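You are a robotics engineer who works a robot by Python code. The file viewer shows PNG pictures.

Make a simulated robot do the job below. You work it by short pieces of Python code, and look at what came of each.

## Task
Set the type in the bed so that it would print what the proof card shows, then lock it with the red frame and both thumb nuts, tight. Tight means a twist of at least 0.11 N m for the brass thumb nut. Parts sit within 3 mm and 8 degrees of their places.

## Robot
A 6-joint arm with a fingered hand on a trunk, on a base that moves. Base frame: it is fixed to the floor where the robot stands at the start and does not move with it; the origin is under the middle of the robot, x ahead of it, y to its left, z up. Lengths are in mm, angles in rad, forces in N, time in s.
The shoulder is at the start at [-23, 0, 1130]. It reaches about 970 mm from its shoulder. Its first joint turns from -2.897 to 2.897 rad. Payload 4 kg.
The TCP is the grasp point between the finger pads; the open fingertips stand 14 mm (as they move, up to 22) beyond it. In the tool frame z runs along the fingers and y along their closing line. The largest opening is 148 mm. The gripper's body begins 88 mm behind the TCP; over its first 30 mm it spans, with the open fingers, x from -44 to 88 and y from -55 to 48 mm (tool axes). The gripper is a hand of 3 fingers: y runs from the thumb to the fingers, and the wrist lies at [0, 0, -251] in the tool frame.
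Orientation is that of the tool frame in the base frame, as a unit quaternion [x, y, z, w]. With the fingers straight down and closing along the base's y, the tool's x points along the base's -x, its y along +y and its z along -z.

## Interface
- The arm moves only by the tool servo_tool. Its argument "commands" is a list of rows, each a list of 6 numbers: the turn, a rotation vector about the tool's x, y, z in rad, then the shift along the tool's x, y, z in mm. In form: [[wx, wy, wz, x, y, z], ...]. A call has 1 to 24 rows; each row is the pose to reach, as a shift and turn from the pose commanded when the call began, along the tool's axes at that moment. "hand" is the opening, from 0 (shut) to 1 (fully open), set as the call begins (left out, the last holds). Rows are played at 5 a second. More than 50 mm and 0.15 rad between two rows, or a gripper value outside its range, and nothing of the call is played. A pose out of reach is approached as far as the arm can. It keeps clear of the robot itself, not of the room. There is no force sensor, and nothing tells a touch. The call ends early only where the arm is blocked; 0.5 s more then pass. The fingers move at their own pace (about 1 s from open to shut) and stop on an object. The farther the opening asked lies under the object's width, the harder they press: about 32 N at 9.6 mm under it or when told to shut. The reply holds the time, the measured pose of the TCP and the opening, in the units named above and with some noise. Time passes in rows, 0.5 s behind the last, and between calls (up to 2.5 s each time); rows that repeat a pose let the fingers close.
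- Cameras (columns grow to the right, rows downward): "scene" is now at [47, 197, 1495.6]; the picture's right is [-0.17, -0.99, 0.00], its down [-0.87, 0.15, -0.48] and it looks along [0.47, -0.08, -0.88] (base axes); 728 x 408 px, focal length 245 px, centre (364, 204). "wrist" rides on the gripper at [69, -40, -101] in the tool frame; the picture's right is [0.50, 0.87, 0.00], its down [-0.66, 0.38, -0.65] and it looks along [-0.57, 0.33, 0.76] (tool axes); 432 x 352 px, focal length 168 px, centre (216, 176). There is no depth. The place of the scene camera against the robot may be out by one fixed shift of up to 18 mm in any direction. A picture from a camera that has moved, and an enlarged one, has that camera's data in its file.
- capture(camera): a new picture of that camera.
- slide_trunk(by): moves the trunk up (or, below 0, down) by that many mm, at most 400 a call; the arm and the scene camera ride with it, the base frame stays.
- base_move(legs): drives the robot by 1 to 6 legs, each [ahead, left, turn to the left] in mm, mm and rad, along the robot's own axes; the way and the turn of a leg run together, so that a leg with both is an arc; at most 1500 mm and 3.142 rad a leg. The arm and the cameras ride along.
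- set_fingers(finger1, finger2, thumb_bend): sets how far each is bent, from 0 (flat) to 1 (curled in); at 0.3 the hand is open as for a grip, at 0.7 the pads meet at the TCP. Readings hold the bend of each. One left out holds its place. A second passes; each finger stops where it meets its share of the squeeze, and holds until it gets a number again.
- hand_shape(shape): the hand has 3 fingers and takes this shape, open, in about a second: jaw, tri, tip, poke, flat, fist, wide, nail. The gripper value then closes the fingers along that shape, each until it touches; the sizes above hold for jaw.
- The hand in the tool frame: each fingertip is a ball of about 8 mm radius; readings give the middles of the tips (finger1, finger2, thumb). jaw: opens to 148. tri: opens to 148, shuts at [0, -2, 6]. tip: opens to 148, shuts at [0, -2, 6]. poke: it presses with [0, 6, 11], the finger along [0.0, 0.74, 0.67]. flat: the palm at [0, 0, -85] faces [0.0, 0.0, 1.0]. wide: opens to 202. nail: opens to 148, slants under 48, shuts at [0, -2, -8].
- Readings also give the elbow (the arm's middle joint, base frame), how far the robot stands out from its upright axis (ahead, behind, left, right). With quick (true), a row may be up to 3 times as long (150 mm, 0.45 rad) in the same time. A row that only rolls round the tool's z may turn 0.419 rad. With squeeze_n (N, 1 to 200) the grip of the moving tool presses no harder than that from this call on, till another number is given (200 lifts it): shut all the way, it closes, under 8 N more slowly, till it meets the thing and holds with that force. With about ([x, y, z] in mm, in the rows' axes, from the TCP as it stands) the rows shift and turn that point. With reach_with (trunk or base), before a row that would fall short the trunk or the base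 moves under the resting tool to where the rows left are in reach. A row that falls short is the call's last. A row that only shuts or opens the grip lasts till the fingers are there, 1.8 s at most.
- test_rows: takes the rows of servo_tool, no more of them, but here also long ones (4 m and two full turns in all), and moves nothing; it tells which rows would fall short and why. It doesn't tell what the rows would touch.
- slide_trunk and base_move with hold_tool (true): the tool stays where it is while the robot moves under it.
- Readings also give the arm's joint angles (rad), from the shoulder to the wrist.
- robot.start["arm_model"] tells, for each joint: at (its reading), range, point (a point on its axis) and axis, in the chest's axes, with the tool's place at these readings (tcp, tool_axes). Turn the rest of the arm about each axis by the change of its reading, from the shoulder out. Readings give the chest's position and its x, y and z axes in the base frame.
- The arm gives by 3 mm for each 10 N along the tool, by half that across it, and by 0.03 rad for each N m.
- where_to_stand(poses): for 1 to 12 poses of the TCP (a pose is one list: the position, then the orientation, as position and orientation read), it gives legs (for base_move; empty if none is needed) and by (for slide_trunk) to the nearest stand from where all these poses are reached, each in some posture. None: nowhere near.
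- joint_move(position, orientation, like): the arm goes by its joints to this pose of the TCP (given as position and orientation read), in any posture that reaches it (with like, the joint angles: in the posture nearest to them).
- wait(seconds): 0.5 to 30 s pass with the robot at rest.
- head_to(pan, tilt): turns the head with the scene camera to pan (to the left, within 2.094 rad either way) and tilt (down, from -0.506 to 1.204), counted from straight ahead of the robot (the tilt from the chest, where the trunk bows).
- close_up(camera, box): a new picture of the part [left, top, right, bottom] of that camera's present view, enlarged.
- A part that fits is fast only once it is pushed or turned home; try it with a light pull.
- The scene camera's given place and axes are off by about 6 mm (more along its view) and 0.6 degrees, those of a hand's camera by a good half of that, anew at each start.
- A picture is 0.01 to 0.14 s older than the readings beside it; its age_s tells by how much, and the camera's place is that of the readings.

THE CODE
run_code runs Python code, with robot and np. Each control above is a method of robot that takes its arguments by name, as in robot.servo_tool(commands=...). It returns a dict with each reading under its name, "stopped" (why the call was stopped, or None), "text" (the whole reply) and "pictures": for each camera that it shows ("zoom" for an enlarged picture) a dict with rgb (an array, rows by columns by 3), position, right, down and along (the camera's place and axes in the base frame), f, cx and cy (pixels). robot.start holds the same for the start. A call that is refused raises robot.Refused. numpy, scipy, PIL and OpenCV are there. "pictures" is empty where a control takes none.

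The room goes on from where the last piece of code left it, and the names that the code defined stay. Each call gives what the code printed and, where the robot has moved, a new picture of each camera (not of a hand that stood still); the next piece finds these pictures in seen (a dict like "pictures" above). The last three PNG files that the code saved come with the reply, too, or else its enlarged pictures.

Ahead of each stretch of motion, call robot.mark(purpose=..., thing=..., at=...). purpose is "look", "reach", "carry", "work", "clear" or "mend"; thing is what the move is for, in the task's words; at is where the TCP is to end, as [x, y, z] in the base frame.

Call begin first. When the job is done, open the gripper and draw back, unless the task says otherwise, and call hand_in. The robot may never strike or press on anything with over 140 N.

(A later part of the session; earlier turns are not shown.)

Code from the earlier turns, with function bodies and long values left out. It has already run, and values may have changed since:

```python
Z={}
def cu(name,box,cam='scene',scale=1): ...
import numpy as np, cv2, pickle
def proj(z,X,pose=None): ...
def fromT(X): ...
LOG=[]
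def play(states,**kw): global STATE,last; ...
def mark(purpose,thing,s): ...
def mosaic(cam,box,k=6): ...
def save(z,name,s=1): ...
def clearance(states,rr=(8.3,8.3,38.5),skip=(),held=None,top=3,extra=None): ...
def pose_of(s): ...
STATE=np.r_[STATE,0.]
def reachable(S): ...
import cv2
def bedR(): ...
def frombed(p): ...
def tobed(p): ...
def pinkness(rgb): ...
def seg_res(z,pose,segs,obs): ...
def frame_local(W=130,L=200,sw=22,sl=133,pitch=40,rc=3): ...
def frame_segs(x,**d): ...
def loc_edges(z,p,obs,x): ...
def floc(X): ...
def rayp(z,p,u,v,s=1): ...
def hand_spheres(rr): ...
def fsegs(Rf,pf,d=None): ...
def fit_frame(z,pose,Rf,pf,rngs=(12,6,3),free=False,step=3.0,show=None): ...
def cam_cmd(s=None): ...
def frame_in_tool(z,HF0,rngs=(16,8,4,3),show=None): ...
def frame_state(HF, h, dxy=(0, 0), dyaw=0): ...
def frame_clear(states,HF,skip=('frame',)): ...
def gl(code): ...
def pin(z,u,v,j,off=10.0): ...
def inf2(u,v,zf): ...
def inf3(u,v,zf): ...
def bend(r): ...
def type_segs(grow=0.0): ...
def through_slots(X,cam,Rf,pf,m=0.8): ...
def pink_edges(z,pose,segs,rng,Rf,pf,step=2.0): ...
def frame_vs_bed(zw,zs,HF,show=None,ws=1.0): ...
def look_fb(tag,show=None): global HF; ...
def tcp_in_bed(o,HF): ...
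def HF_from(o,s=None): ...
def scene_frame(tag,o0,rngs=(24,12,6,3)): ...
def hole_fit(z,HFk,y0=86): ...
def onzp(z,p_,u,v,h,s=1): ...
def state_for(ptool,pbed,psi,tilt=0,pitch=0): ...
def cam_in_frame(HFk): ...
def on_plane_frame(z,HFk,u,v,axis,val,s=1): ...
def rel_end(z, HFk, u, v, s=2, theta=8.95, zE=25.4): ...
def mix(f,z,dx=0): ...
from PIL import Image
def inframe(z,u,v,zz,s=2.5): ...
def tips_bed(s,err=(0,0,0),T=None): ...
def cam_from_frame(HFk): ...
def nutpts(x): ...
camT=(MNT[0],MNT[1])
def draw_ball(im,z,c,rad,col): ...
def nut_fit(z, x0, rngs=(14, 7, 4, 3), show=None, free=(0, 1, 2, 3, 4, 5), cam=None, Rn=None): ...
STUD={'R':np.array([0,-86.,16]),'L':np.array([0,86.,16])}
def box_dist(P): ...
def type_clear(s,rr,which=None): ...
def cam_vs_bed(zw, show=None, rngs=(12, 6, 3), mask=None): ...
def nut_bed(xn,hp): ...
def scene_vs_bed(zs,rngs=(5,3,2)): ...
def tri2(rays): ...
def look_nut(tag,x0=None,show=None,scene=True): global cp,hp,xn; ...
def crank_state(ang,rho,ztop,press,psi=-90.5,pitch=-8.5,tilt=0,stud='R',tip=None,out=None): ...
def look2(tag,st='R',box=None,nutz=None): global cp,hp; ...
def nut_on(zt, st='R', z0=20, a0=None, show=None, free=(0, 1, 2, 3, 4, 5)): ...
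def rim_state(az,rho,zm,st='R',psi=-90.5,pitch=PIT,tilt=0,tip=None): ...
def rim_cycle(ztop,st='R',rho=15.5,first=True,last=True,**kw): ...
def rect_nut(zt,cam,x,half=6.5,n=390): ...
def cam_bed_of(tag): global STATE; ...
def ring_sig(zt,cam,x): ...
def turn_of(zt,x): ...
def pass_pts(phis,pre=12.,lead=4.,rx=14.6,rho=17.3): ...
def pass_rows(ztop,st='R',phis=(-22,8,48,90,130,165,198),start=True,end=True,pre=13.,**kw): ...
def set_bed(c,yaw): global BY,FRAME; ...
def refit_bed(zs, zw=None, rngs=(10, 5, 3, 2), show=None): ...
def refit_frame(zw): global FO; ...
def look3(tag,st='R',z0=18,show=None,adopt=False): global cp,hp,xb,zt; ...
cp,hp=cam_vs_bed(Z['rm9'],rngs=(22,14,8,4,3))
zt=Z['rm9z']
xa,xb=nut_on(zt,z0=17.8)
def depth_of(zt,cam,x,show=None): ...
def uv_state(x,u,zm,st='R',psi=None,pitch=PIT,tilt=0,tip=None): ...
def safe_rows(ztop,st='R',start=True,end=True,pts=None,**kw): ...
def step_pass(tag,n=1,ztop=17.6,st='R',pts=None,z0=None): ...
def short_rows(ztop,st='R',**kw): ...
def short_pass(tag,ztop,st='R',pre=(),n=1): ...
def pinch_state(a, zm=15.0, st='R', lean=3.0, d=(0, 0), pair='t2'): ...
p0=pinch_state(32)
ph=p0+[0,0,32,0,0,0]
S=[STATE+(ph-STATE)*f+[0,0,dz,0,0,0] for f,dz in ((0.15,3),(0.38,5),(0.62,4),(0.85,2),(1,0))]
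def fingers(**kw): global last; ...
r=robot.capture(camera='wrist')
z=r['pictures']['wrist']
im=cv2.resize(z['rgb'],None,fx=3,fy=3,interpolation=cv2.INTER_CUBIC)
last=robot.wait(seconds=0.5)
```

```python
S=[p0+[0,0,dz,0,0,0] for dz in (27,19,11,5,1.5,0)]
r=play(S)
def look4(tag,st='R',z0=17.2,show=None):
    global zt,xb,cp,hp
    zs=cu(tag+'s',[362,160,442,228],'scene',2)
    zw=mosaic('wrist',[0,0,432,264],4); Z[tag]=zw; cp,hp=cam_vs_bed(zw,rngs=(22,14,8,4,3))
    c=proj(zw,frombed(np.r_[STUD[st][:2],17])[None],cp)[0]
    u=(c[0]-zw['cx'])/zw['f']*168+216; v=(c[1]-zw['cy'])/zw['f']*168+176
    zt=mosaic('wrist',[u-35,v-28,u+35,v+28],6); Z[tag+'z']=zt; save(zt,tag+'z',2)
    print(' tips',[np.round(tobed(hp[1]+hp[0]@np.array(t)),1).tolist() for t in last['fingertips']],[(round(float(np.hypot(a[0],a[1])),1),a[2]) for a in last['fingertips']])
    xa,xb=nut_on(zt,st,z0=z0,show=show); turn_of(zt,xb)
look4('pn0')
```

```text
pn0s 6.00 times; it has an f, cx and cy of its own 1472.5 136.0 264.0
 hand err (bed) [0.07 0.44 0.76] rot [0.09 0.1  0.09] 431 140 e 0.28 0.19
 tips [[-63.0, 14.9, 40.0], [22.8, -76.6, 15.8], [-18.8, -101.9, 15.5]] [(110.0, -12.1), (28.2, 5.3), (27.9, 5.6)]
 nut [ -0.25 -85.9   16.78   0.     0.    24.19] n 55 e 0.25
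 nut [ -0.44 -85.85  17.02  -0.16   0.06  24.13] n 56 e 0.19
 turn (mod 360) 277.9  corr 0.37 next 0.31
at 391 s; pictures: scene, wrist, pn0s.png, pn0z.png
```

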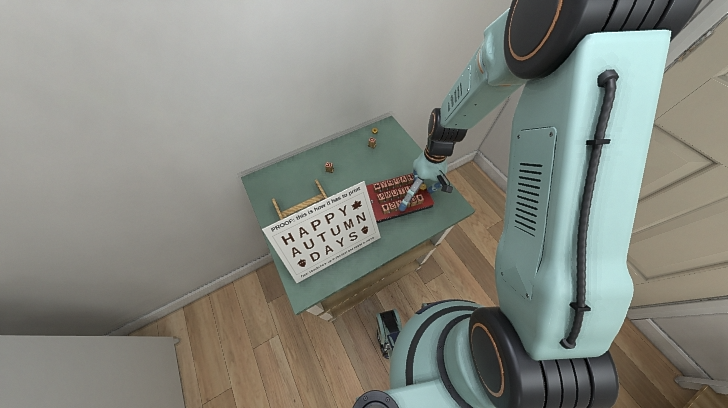

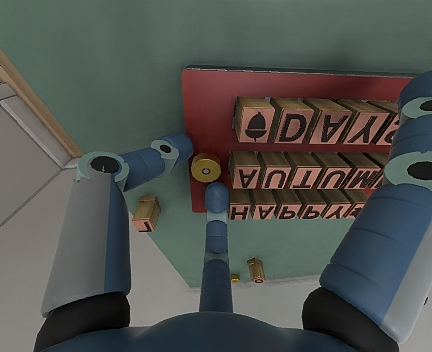

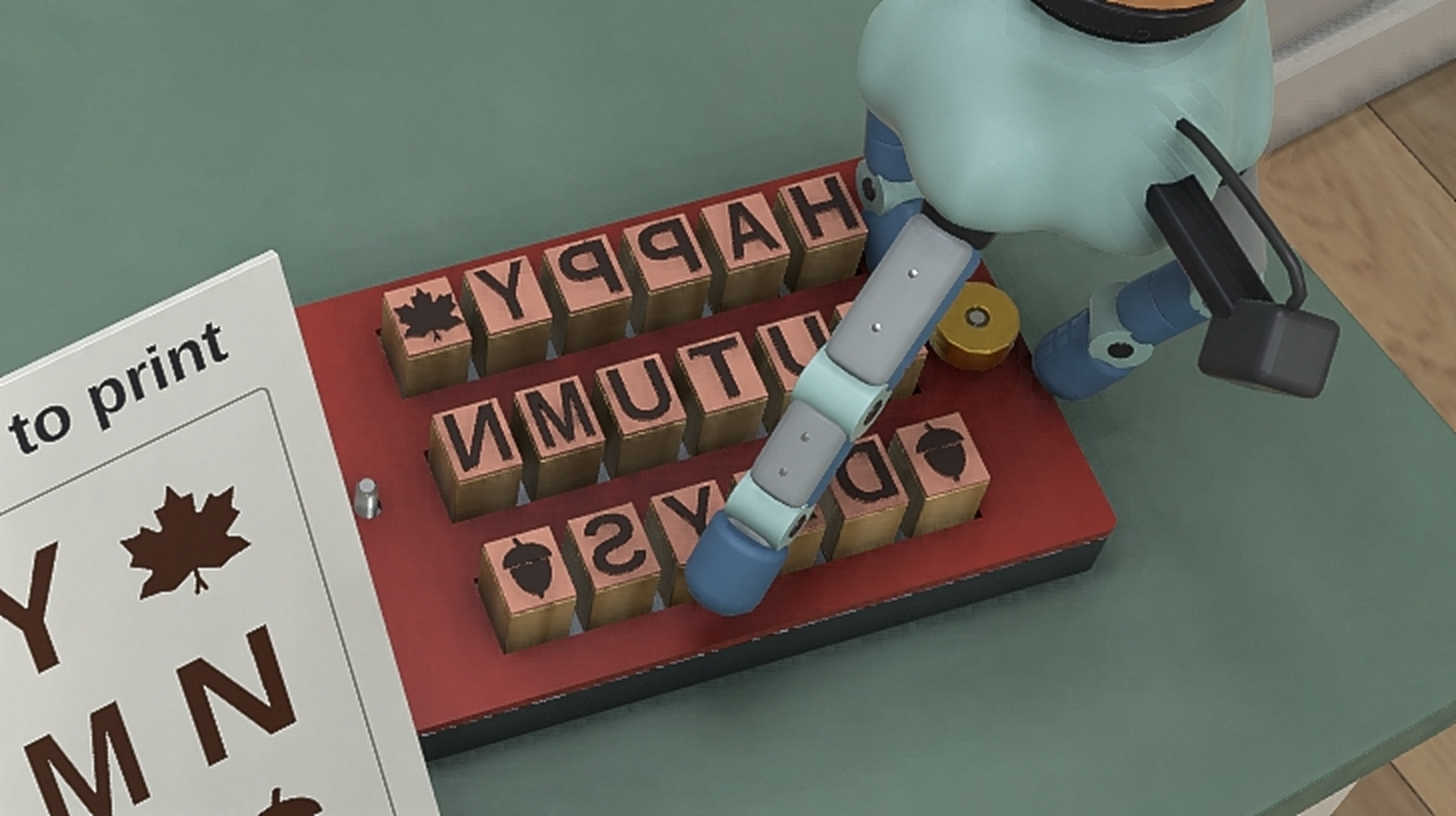

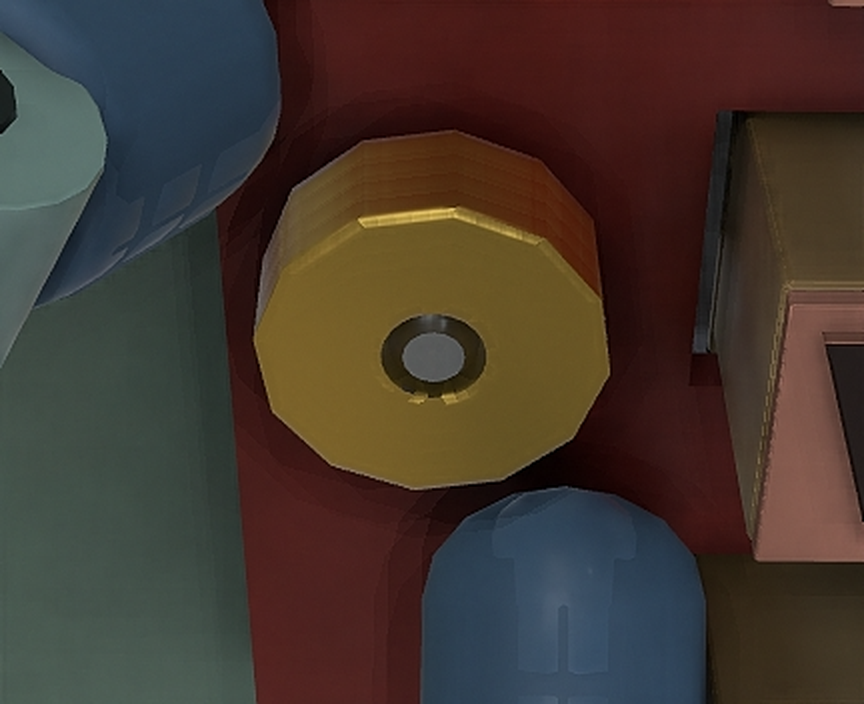

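```python
r=fingers(finger2=0.685,thumb_bend=0.685)
look4('pn1')
```

```text
fingers [0.05, 0.62, 0.68] [(110.0, -12.1), (20.1, 9.4), (12.7, 5.4)] None
pn1s 6.00 times; it has an f, cx and cy of its own 1472.5 136.0 264.0
 hand err (bed) [-1.05 -2.69  2.53] rot [ 0.02 -0.33 -0.07] 438 144 e 0.25 0.15
 tips [[-64.0, 12.0, 41.2], [13.4, -78.2, 13.9], [-12.3, -91.9, 17.9]] [(110.0, -12.1), (20.1, 9.4), (12.7, 5.4)]
 nut [ -0.25 -85.9   16.78   0.     0.    23.88] n 26 e 0.13
 nut [  0.1  -85.81  16.36  -1.29   0.05  22.55] n 27 e 0.09
 turn (mod 360) 309.5  corr 0.22 next 0.17
at 392 s; pictures: scene, wrist, pn1s.png, pn1z.png
```

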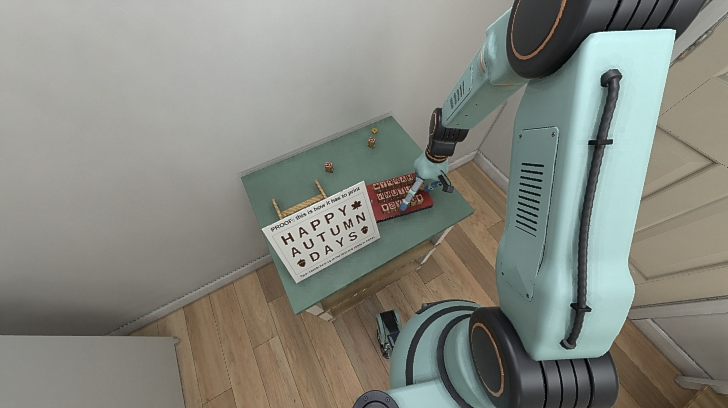

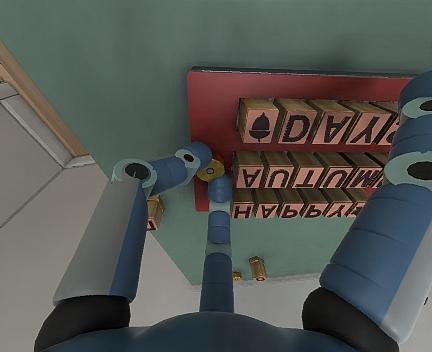

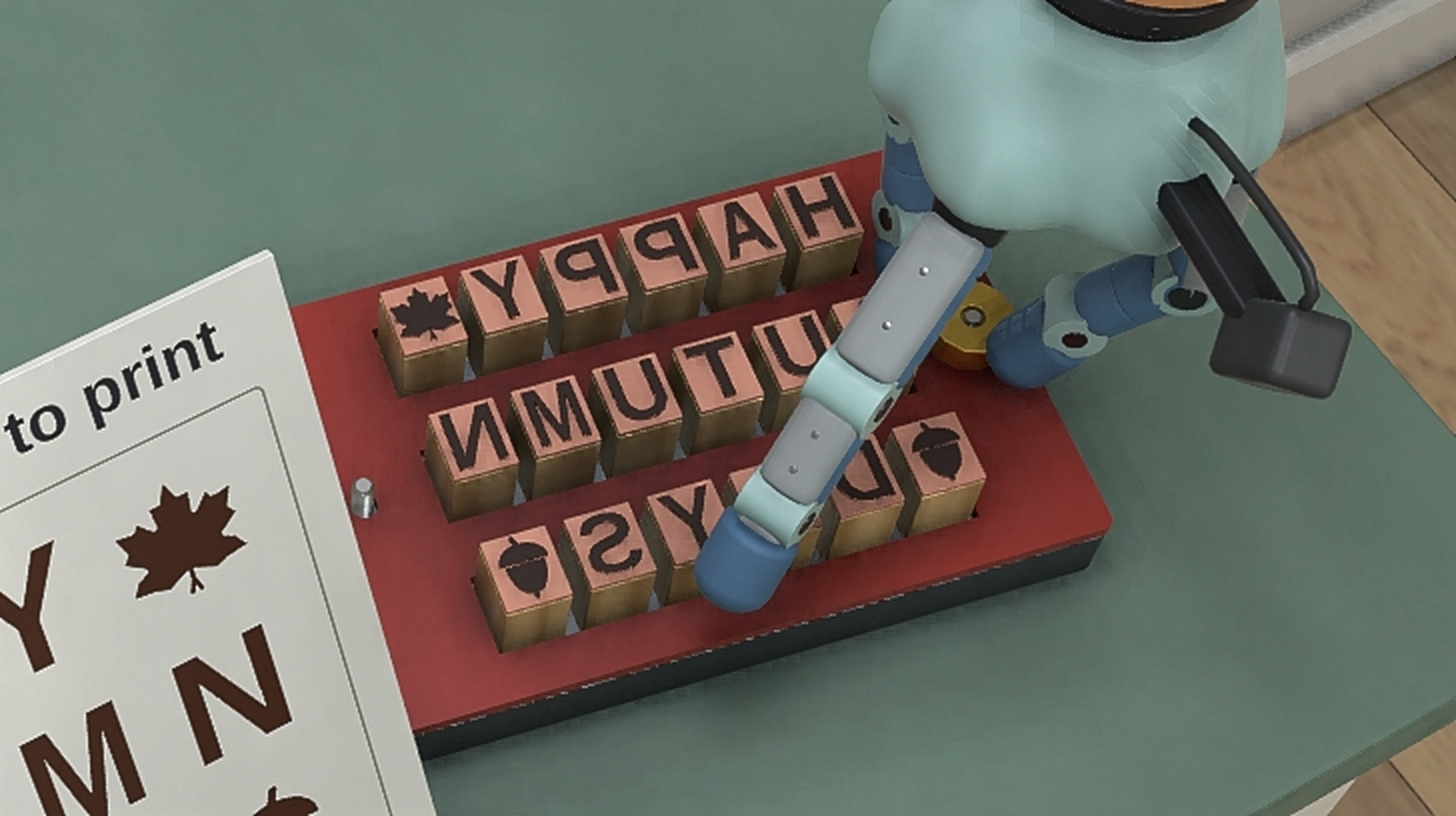

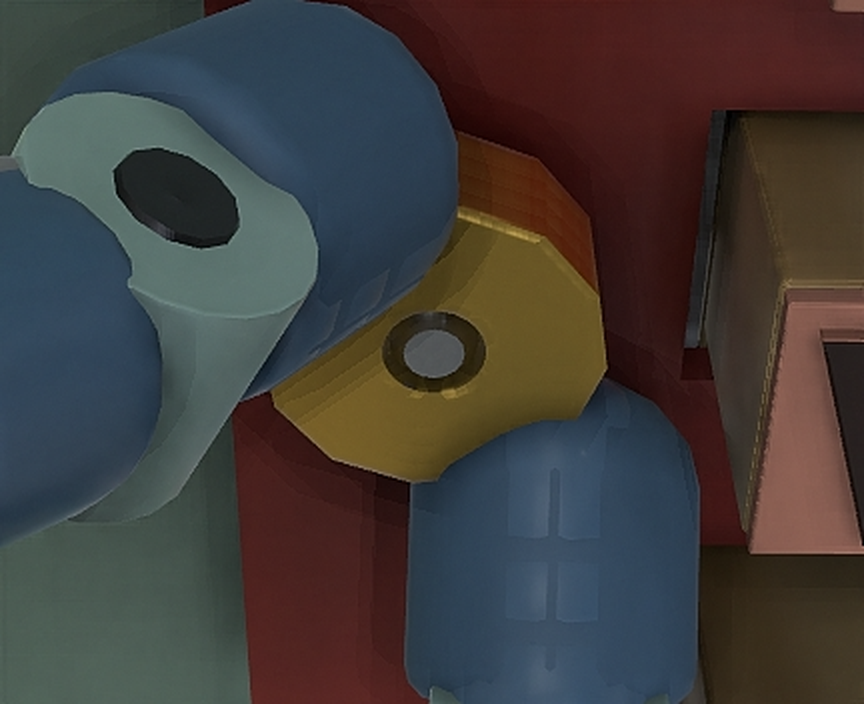

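```python
def turn_states(angs,relax=0.8,dz=0.,st='R',shift=(0,0)):
    Rc,pc=pose_of(STATE); c=frombed(np.r_[STUD[st][:2],15.])
    pt=hp[0].T@(c-hp[1])                     # the stud's axis in the tool, as measured
    off=tobed(pc+Rc@pt)-tobed(c)             # where the command puts it
    out=[]
    for k,a in enumerate(angs):
        f=min(1,(k+1)/2)
        o=off*[1-relax*f,1-relax*f,1]+[0,-0.3*f,dz*f]+np.r_[shift,0]*(k+1)/len(angs)
        out.append(state_for(pt,tobed(c)+o,STATE[3]-a,STATE[4],STATE[5]))
    return out
S=turn_states([4,11,18,25,30])
print(np.round(STATE,1),np.round(S,1))
mark('work','brass thumb nut',S[-1])
r=play(S)
look4('pn2')
```

```text
[ 375.9 -180.1  840.7 -129.8    2.6   -1.5] [[ 375.7 -180.9  840.7 -133.8    2.6   -1.5]
 [ 375.9 -181.5  840.7 -140.8    2.6   -1.5]
 [ 376.7 -181.1  840.7 -147.8    2.6   -1.5]
 [ 377.7 -180.8  840.7 -154.8    2.6   -1.5]
 [ 378.3 -180.7  840.7 -159.8    2.6   -1.5]]
pn2s 6.00 times; it has an f, cx and cy of its own 1472.5 136.0 264.0
 hand err (bed) [-0.98 -1.76  8.55] rot [-0.3   0.28  0.48] 357 82 e 0.43 0.20
 tips [[-8.1, 29.2, 46.9], [14.5, -82.9, 21.0], [-11.3, -83.9, 20.8]] [(110.0, -12.1), (18.6, 8.4), (8.6, 8.7)]
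 nut [ -0.25 -85.9   16.57   0.     0.    18.93] n 14 e 0.50
 nut [  3.24 -86.45  12.91  -5.85   4.97   5.73] n 19 e 0.16
 turn (mod 360) 146.3  corr 0.05 next 0.02
at 393 s; pictures: scene, wrist, pn2s.png, pn2z.png
```

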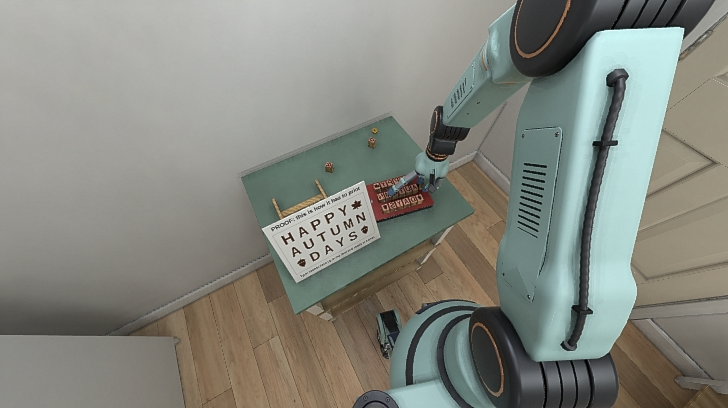

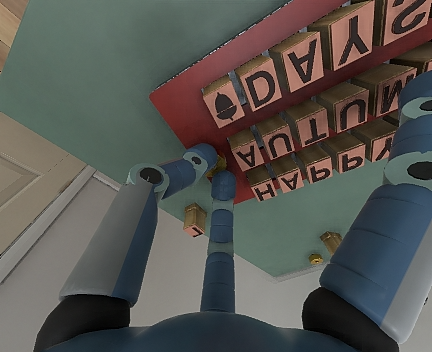

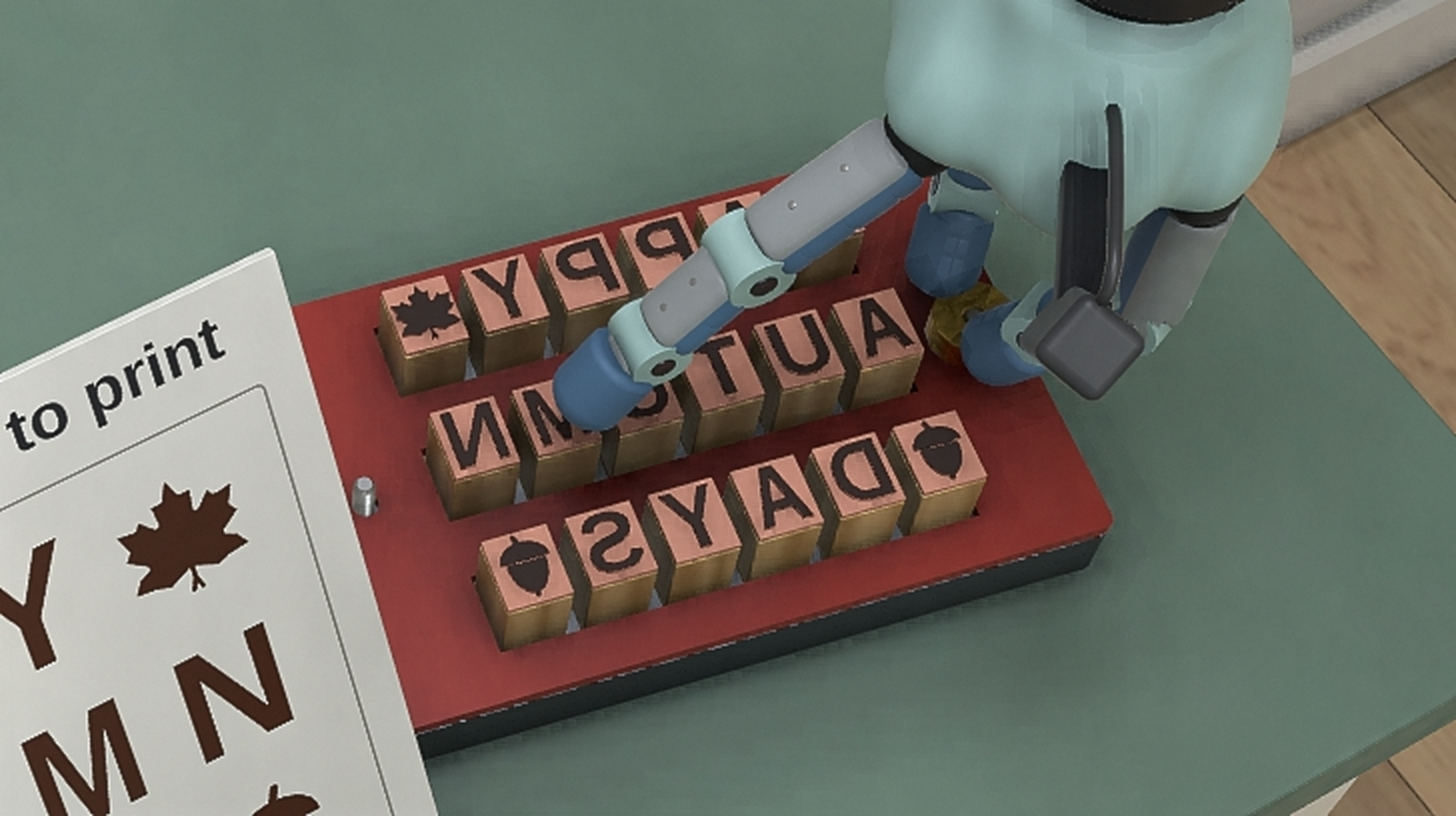

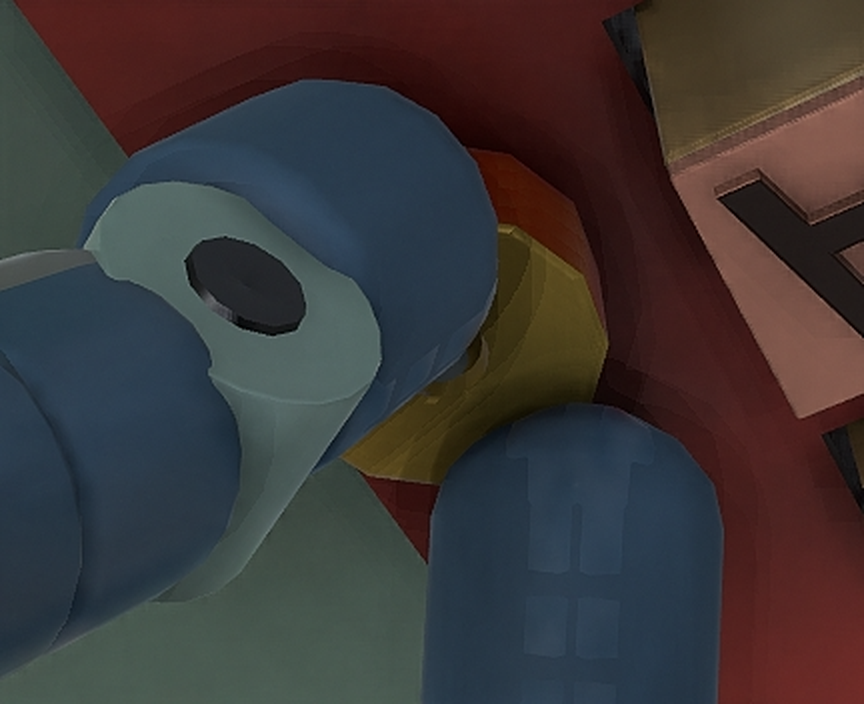

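```python
def az_of(zt,pts,z=17.0,st='R',s=2,cam=None):
    cam=cam or (bedR().T@cp[0],tobed(cp[1])); out=[]
    for u,v in pts:
        o_,d=rayp(zt,cam,u,v,s); p=o_+d*(z-o_[2])/d[2]-np.r_[STUD[st][:2],z]
        out.append((round(float(np.degrees(np.arctan2(p[1],p[0]))),1),round(float(np.hypot(p[0],p[1])),2)))
    return out
print(az_of(Z['pn2z'],[(607,347),(586,276),(514,228),(366,475)]))
print('marks',az_of(Z['pn2z'],[(433,401),(484,350)]))
c1=cam_bed_of('pn1'); print(az_of(Z['pn1z'],[(606,370),(599,293),(543,237),(331,459),(274,402)],cam=c1),'marks',az_of(Z['pn1z'],[(420,394),(455,393)],cam=c1))
c0=cam_bed_of('pn0'); print(az_of(Z['pn0z'],[(609,373),(601,296),(541,239),(455,208),(332,464),(272,410)],cam=c0),'marks',az_of(Z['pn0z'],[(419,399),(455,397)],cam=c0))
save(Z['pn2z'],'pn2z',3)
```

```text
[(67.0, 11.52), (96.4, 11.89), (126.3, 11.58), (-54.4, 11.03)]
marks [(-31.2, 3.41), (76.6, 3.34)]
 hand err (bed) [-1.05 -2.69  2.53] rot [ 0.02 -0.33 -0.06] 438 144 e 0.27 0.15
[(84.7, 11.28), (116.7, 11.59), (145.2, 11.53), (-37.7, 11.18), (-69.7, 11.19)] marks [(-16.1, 3.27), (24.6, 3.35)]
 hand err (bed) [0.07 0.44 0.76] rot [0.09 0.1  0.09] 429 142 e 0.28 0.19
[(85.3, 11.29), (116.5, 11.61), (145.4, 11.44), (173.9, 11.67), (-37.4, 11.04), (-68.2, 11.25)] marks [(-16.5, 3.32), (24.7, 3.3)]
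at 393 s; pictures: pn2z.png
```

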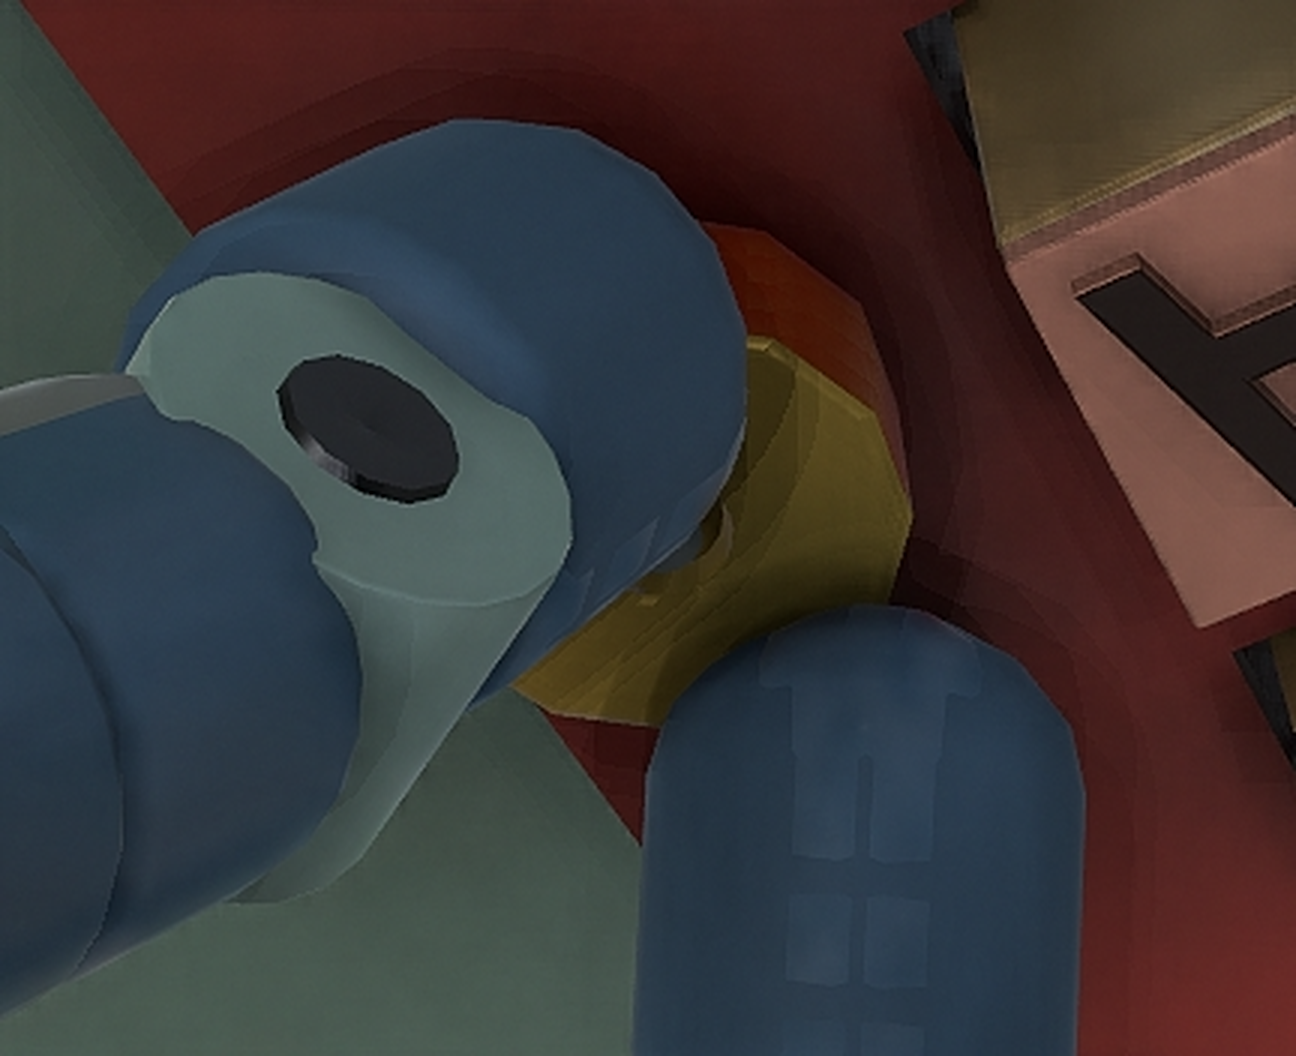

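```python
S=turn_states([5,13,21,29,35],relax=0.6)
mark('work','brass thumb nut',S[-1])
print([np.round(type_clear(s+[0,0,7,0,0,0],(109,18.5,10))[0],1).tolist() for s in S])
r=play(S)
zs=cu('pn3s',[362,160,442,228],'scene',2)
zw=mosaic('wrist',[0,0,432,264],4); Z['pn3']=zw; cp,hp=cam_vs_bed(zw,rngs=(50,30,14,8,4,3))
zt=mosaic('wrist',[180,135,250,191],6); Z['pn3z']=zt; save(zt,'pn3z',2)
print(' tips',[np.round(tobed(hp[1]+hp[0]@np.array(t)),1).tolist() for t in last['fingertips']],[(round(float(np.hypot(a[0],a[1])),1),a[2]) for a in last['fingertips']],r['position'],fromT(STATE[:3]))
```

```text
[[12.4, 13.9, 8.2], [13.9, 16.3, 7.2], [12.4, 17.9, 5.5], [12.4, 19.4, 3.9], [14.3, 20.5, 2.8]]
pn3s 6.00 times; it has an f, cx and cy of its own 1472.5 136.0 264.0
 hand err (bed) [-1.81 -2.59  8.49] rot [-0.17  0.48  0.5 ] 296 80 e 0.57 0.31
 tips [[57.9, 10.7, 46.7], [14.0, -87.7, 22.7], [-8.6, -81.2, 21.6]] [(110.0, -12.1), (16.5, 6.9), (7.5, 7.8)] [419.8, -47.2, 847.8] [420.44 -43.3  840.75]
at 395 s; pictures: scene, wrist, pn3s.png, pn3z.png
```

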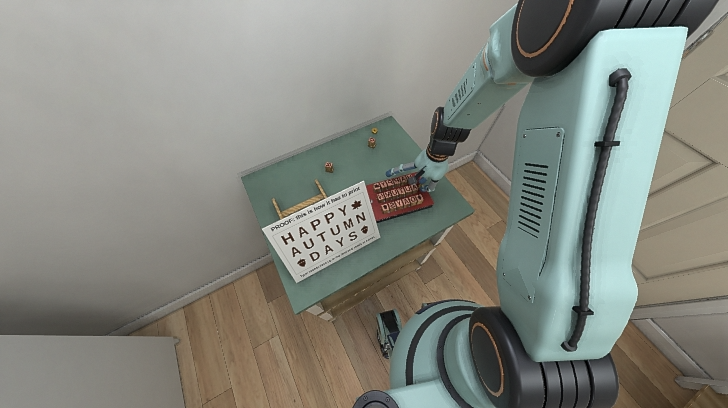

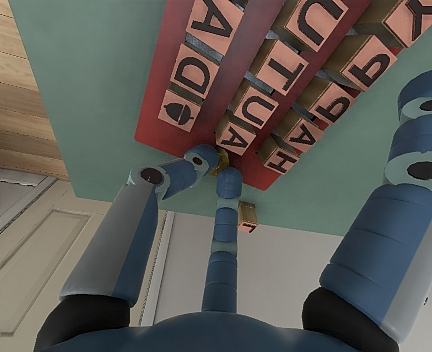

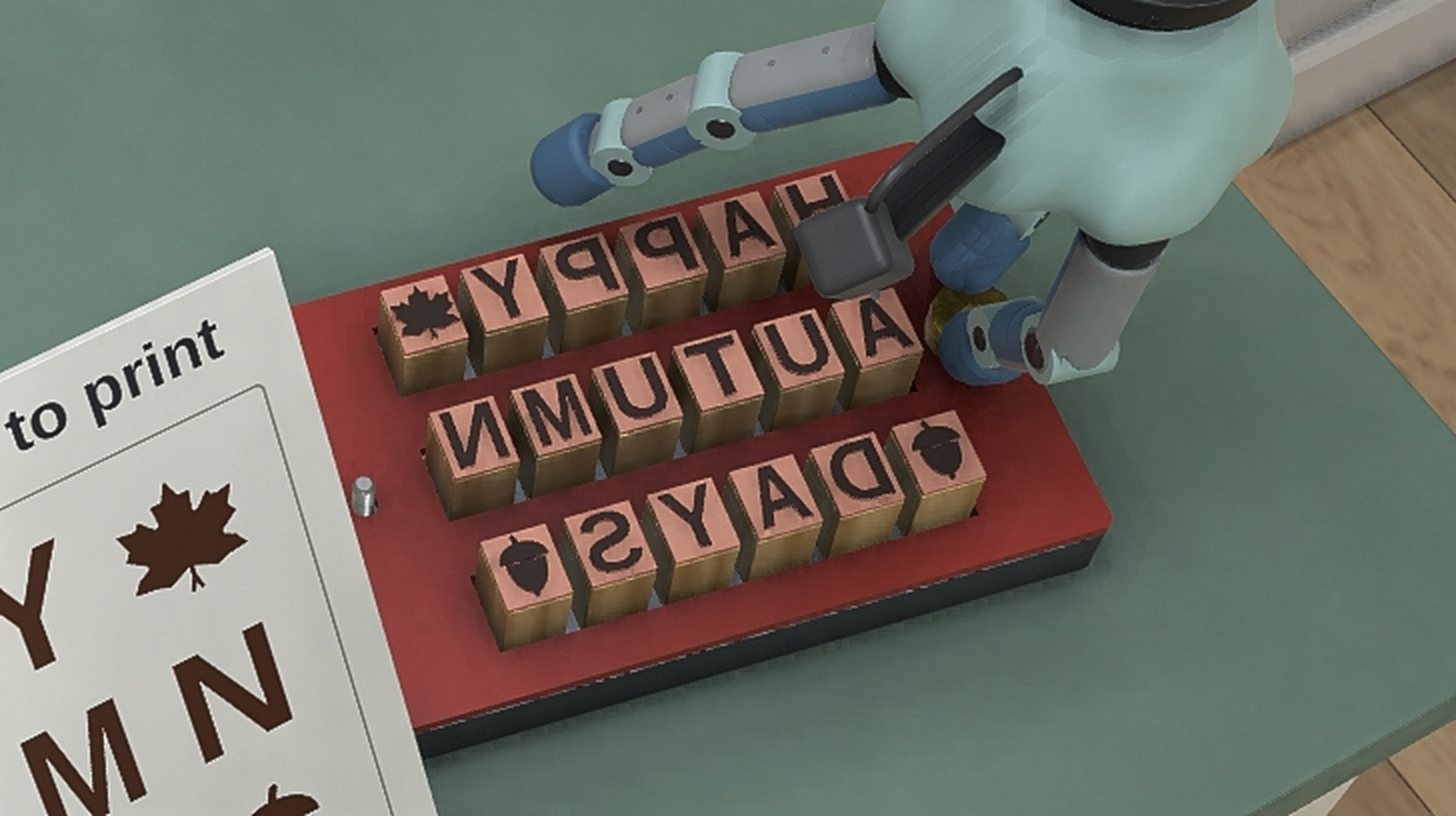

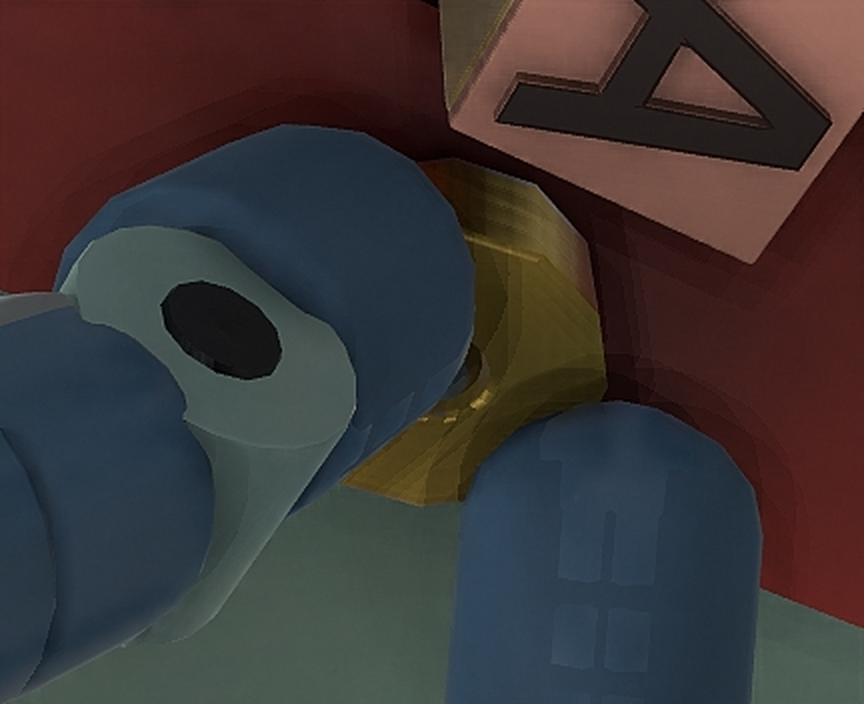

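```python
print(az_of(Z['pn3z'],[(606,388),(597,313),(541,258),(424,505)]))
print('marks',az_of(Z['pn3z'],[(450,418),(481,400),(424,420)]))
```

```text
[(23.7, 11.55), (54.0, 11.85), (82.0, 11.72), (-66.4, 10.7)]
marks [(-43.5, 3.27), (0.2, 3.53), (-74.7, 3.31)]
at 395 s; pictures: none, as the robot has not moved
```

```python
r=fingers(finger2=float(bend(26)),thumb_bend=float(bend(26)))
S=[pinch_state(a,zm,d=(0,-0.8)) for a,zm in ((-28,16.5),(-20,17),(-12,17),(-4,17),(4,16.5),(12,15.5),(19,14),(22,12.8))]
mark('reach','brass thumb nut',S[-1])
r=play(S,squeeze_n=24)
look4('pn4')
```

```text
fingers [0.05, 0.61, 0.6] [(110.0, -12.1), (25.5, 6.4), (27.5, 7.2)] None
pn4s 6.00 times; it has an f, cx and cy of its own 1472.5 136.0 264.0
 hand err (bed) [-0.11  0.53  1.66] rot [0.08 0.19 0.11] 409 131 e 0.33 0.19
 tips [[-44.7, 23.6, 38.7], [21.1, -80.7, 13.4], [-20.6, -98.1, 14.3]] [(110.0, -12.1), (25.5, 6.4), (26.5, 5.6)]
 nut [ -0.25 -85.9   16.7    0.     0.    21.61] n 53 e 0.31
 nut [ -0.2  -85.73  16.74  -0.76   0.5   21.4 ] n 53 e 0.29
 turn (mod 360) 310.6  corr 0.48 next 0.39
at 398 s; pictures: scene, wrist, pn4s.png, pn4z.png
```

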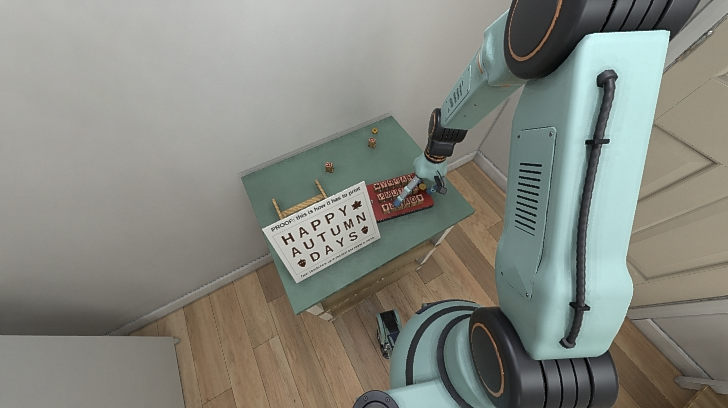

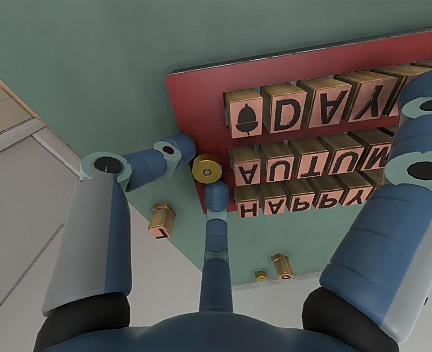

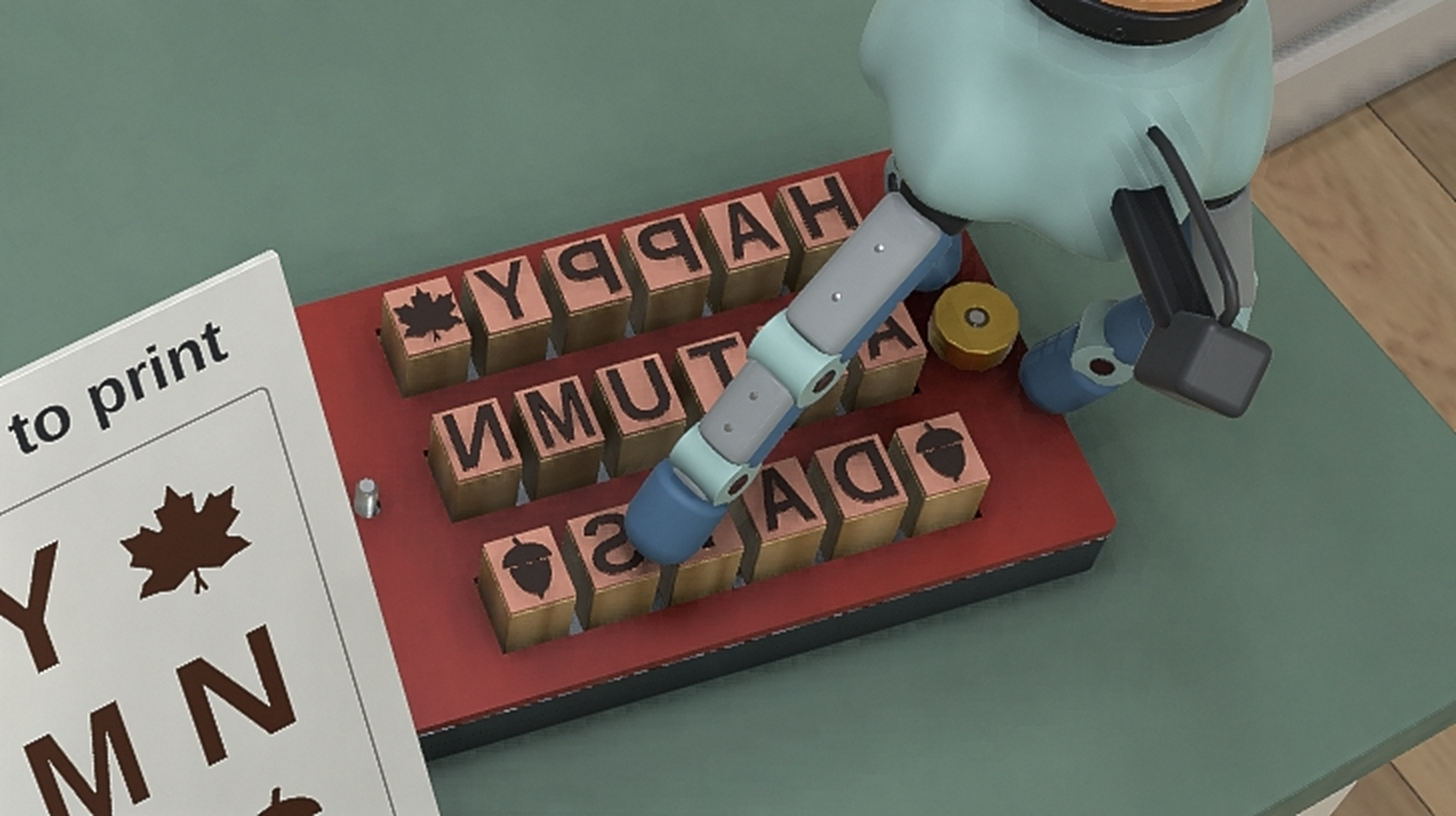

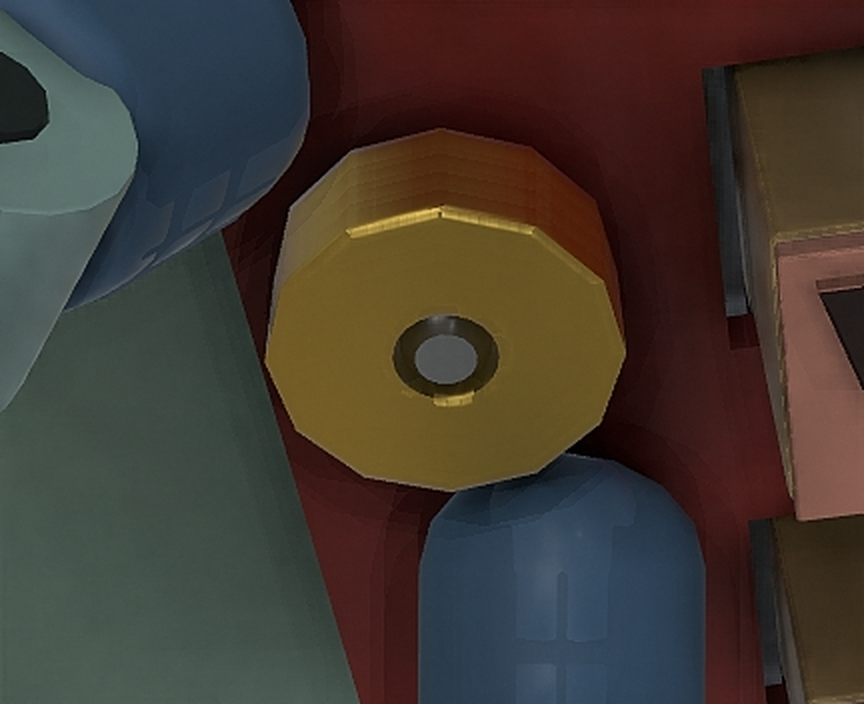

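```python
r=fingers(finger2=float(bend(13.5)),thumb_bend=float(bend(15.5)))
look4('pn5')
```

```text
fingers [0.05, 0.62, 0.64] [(110.0, -12.1), (22.1, 6.8), (18.3, 4.8)] None
pn5s 6.00 times; it has an f, cx and cy of its own 1472.5 136.0 264.0
 hand err (bed) [-0.59 -1.01  3.03] rot [-0.   -0.18 -0.01] 404 135 e 0.32 0.14
 tips [[-45.1, 22.2, 39.6], [17.4, -80.8, 14.7], [-16.1, -93.1, 16.6]] [(110.0, -12.1), (22.1, 6.8), (18.3, 4.8)]
 nut [ -0.25 -85.9   16.69   0.     0.    22.17] n 38 e 0.30
 nut [ -0.39 -85.69  17.04  -0.98   1.33  22.04] n 38 e 0.14
 turn (mod 360) 310.0  corr 0.29 next 0.29
at 399 s; pictures: scene, wrist, pn5s.png, pn5z.png
```

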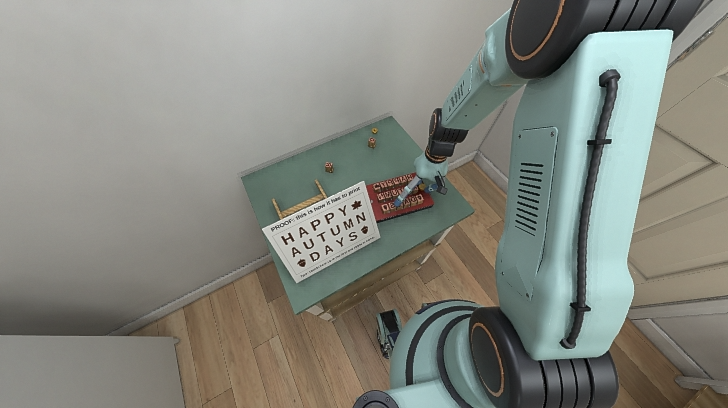

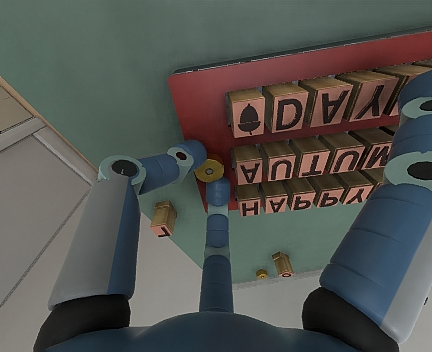

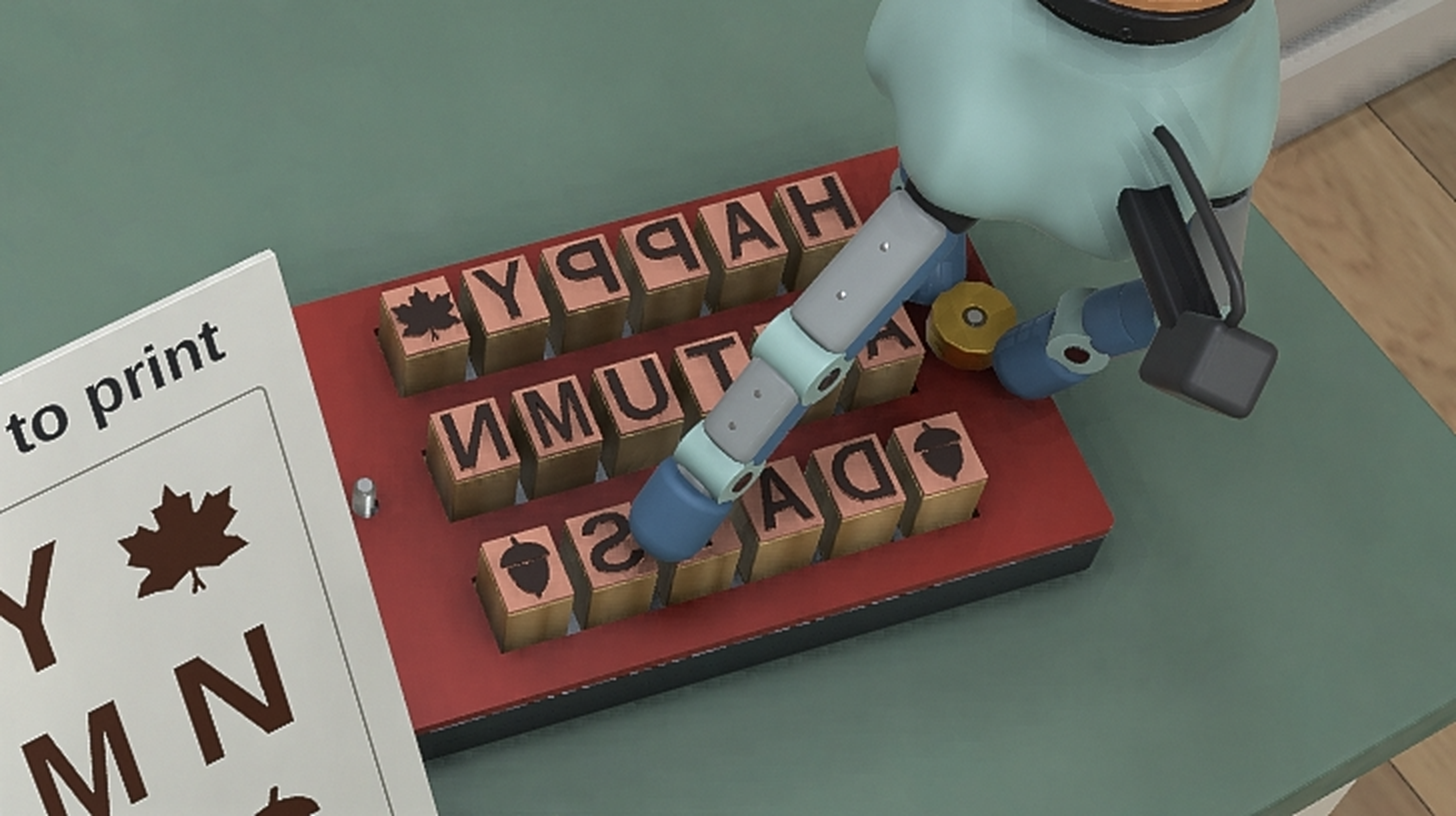

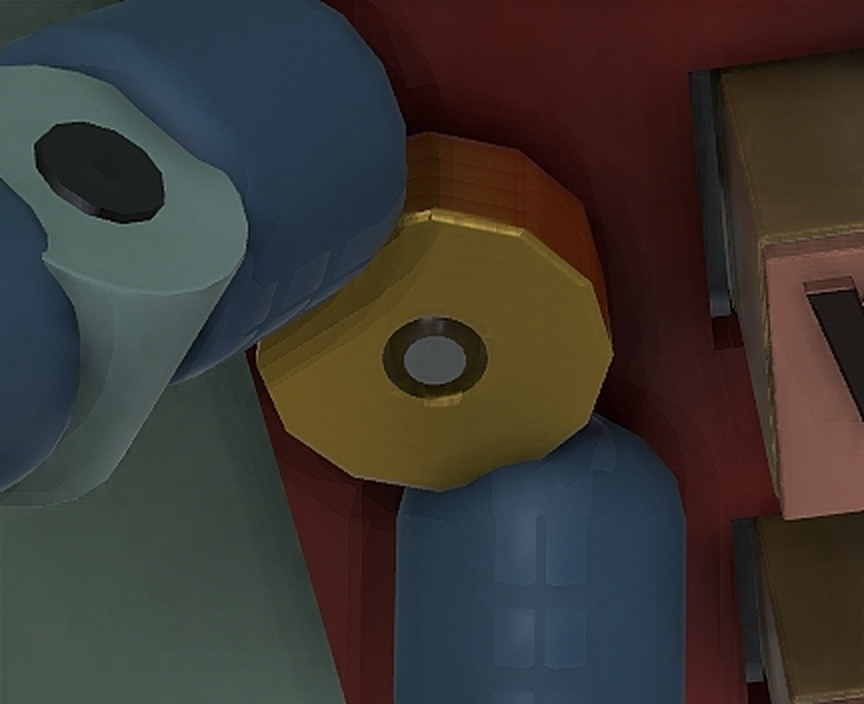

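```python
S=turn_states([1,5,13,21,29,36],relax=0.8)
mark('work','brass thumb nut',S[-1])
r=play(S)
def look5(tag,st='R'):
    global cp,hp,zt
    zs=cu(tag+'s',[362,160,442,228],'scene',2)
    zw=mosaic('wrist',[0,0,432,264],4); Z[tag]=zw; cp,hp=cam_vs_bed(zw,rngs=(50,30,14,8,4,3))
    zt=mosaic('wrist',[178,135,248,191],6); Z[tag+'z']=zt; save(zt,tag+'z',2)
    print(' tips',[np.round(tobed(hp[1]+hp[0]@np.array(t)),1).tolist() for t in last['fingertips']],[(round(float(np.hypot(a[0],a[1])),1),a[2]) for a in last['fingertips']])
look5('pn6')
xa,xb=nut_on(zt,z0=17.2,free=(0,1,5)); turn_of(zt,xb)
```

```text
pn6s 6.00 times; it has an f, cx and cy of its own 1472.5 136.0 264.0
 hand err (bed) [0.15 1.32 2.4 ] rot [-0.25  0.22  0.32] 331 76 e 0.53 0.23
 tips [[26.8, 29.3, 38.6], [17.4, -86.2, 13.1], [-17.1, -81.3, 16.1]] [(110.0, -12.1), (19.3, 7.9), (18.3, 4.8)]
 nut [ -0.25 -85.9   16.21   0.     0.    21.18] n 25 e 0.49
 nut [  0.17 -85.77  16.21   0.     0.    22.15] n 35 e 0.24
 turn (mod 360) 129.9  corr 0.21 next 0.19
at 401 s; pictures: scene, wrist, pn6s.png, pn6z.png
```

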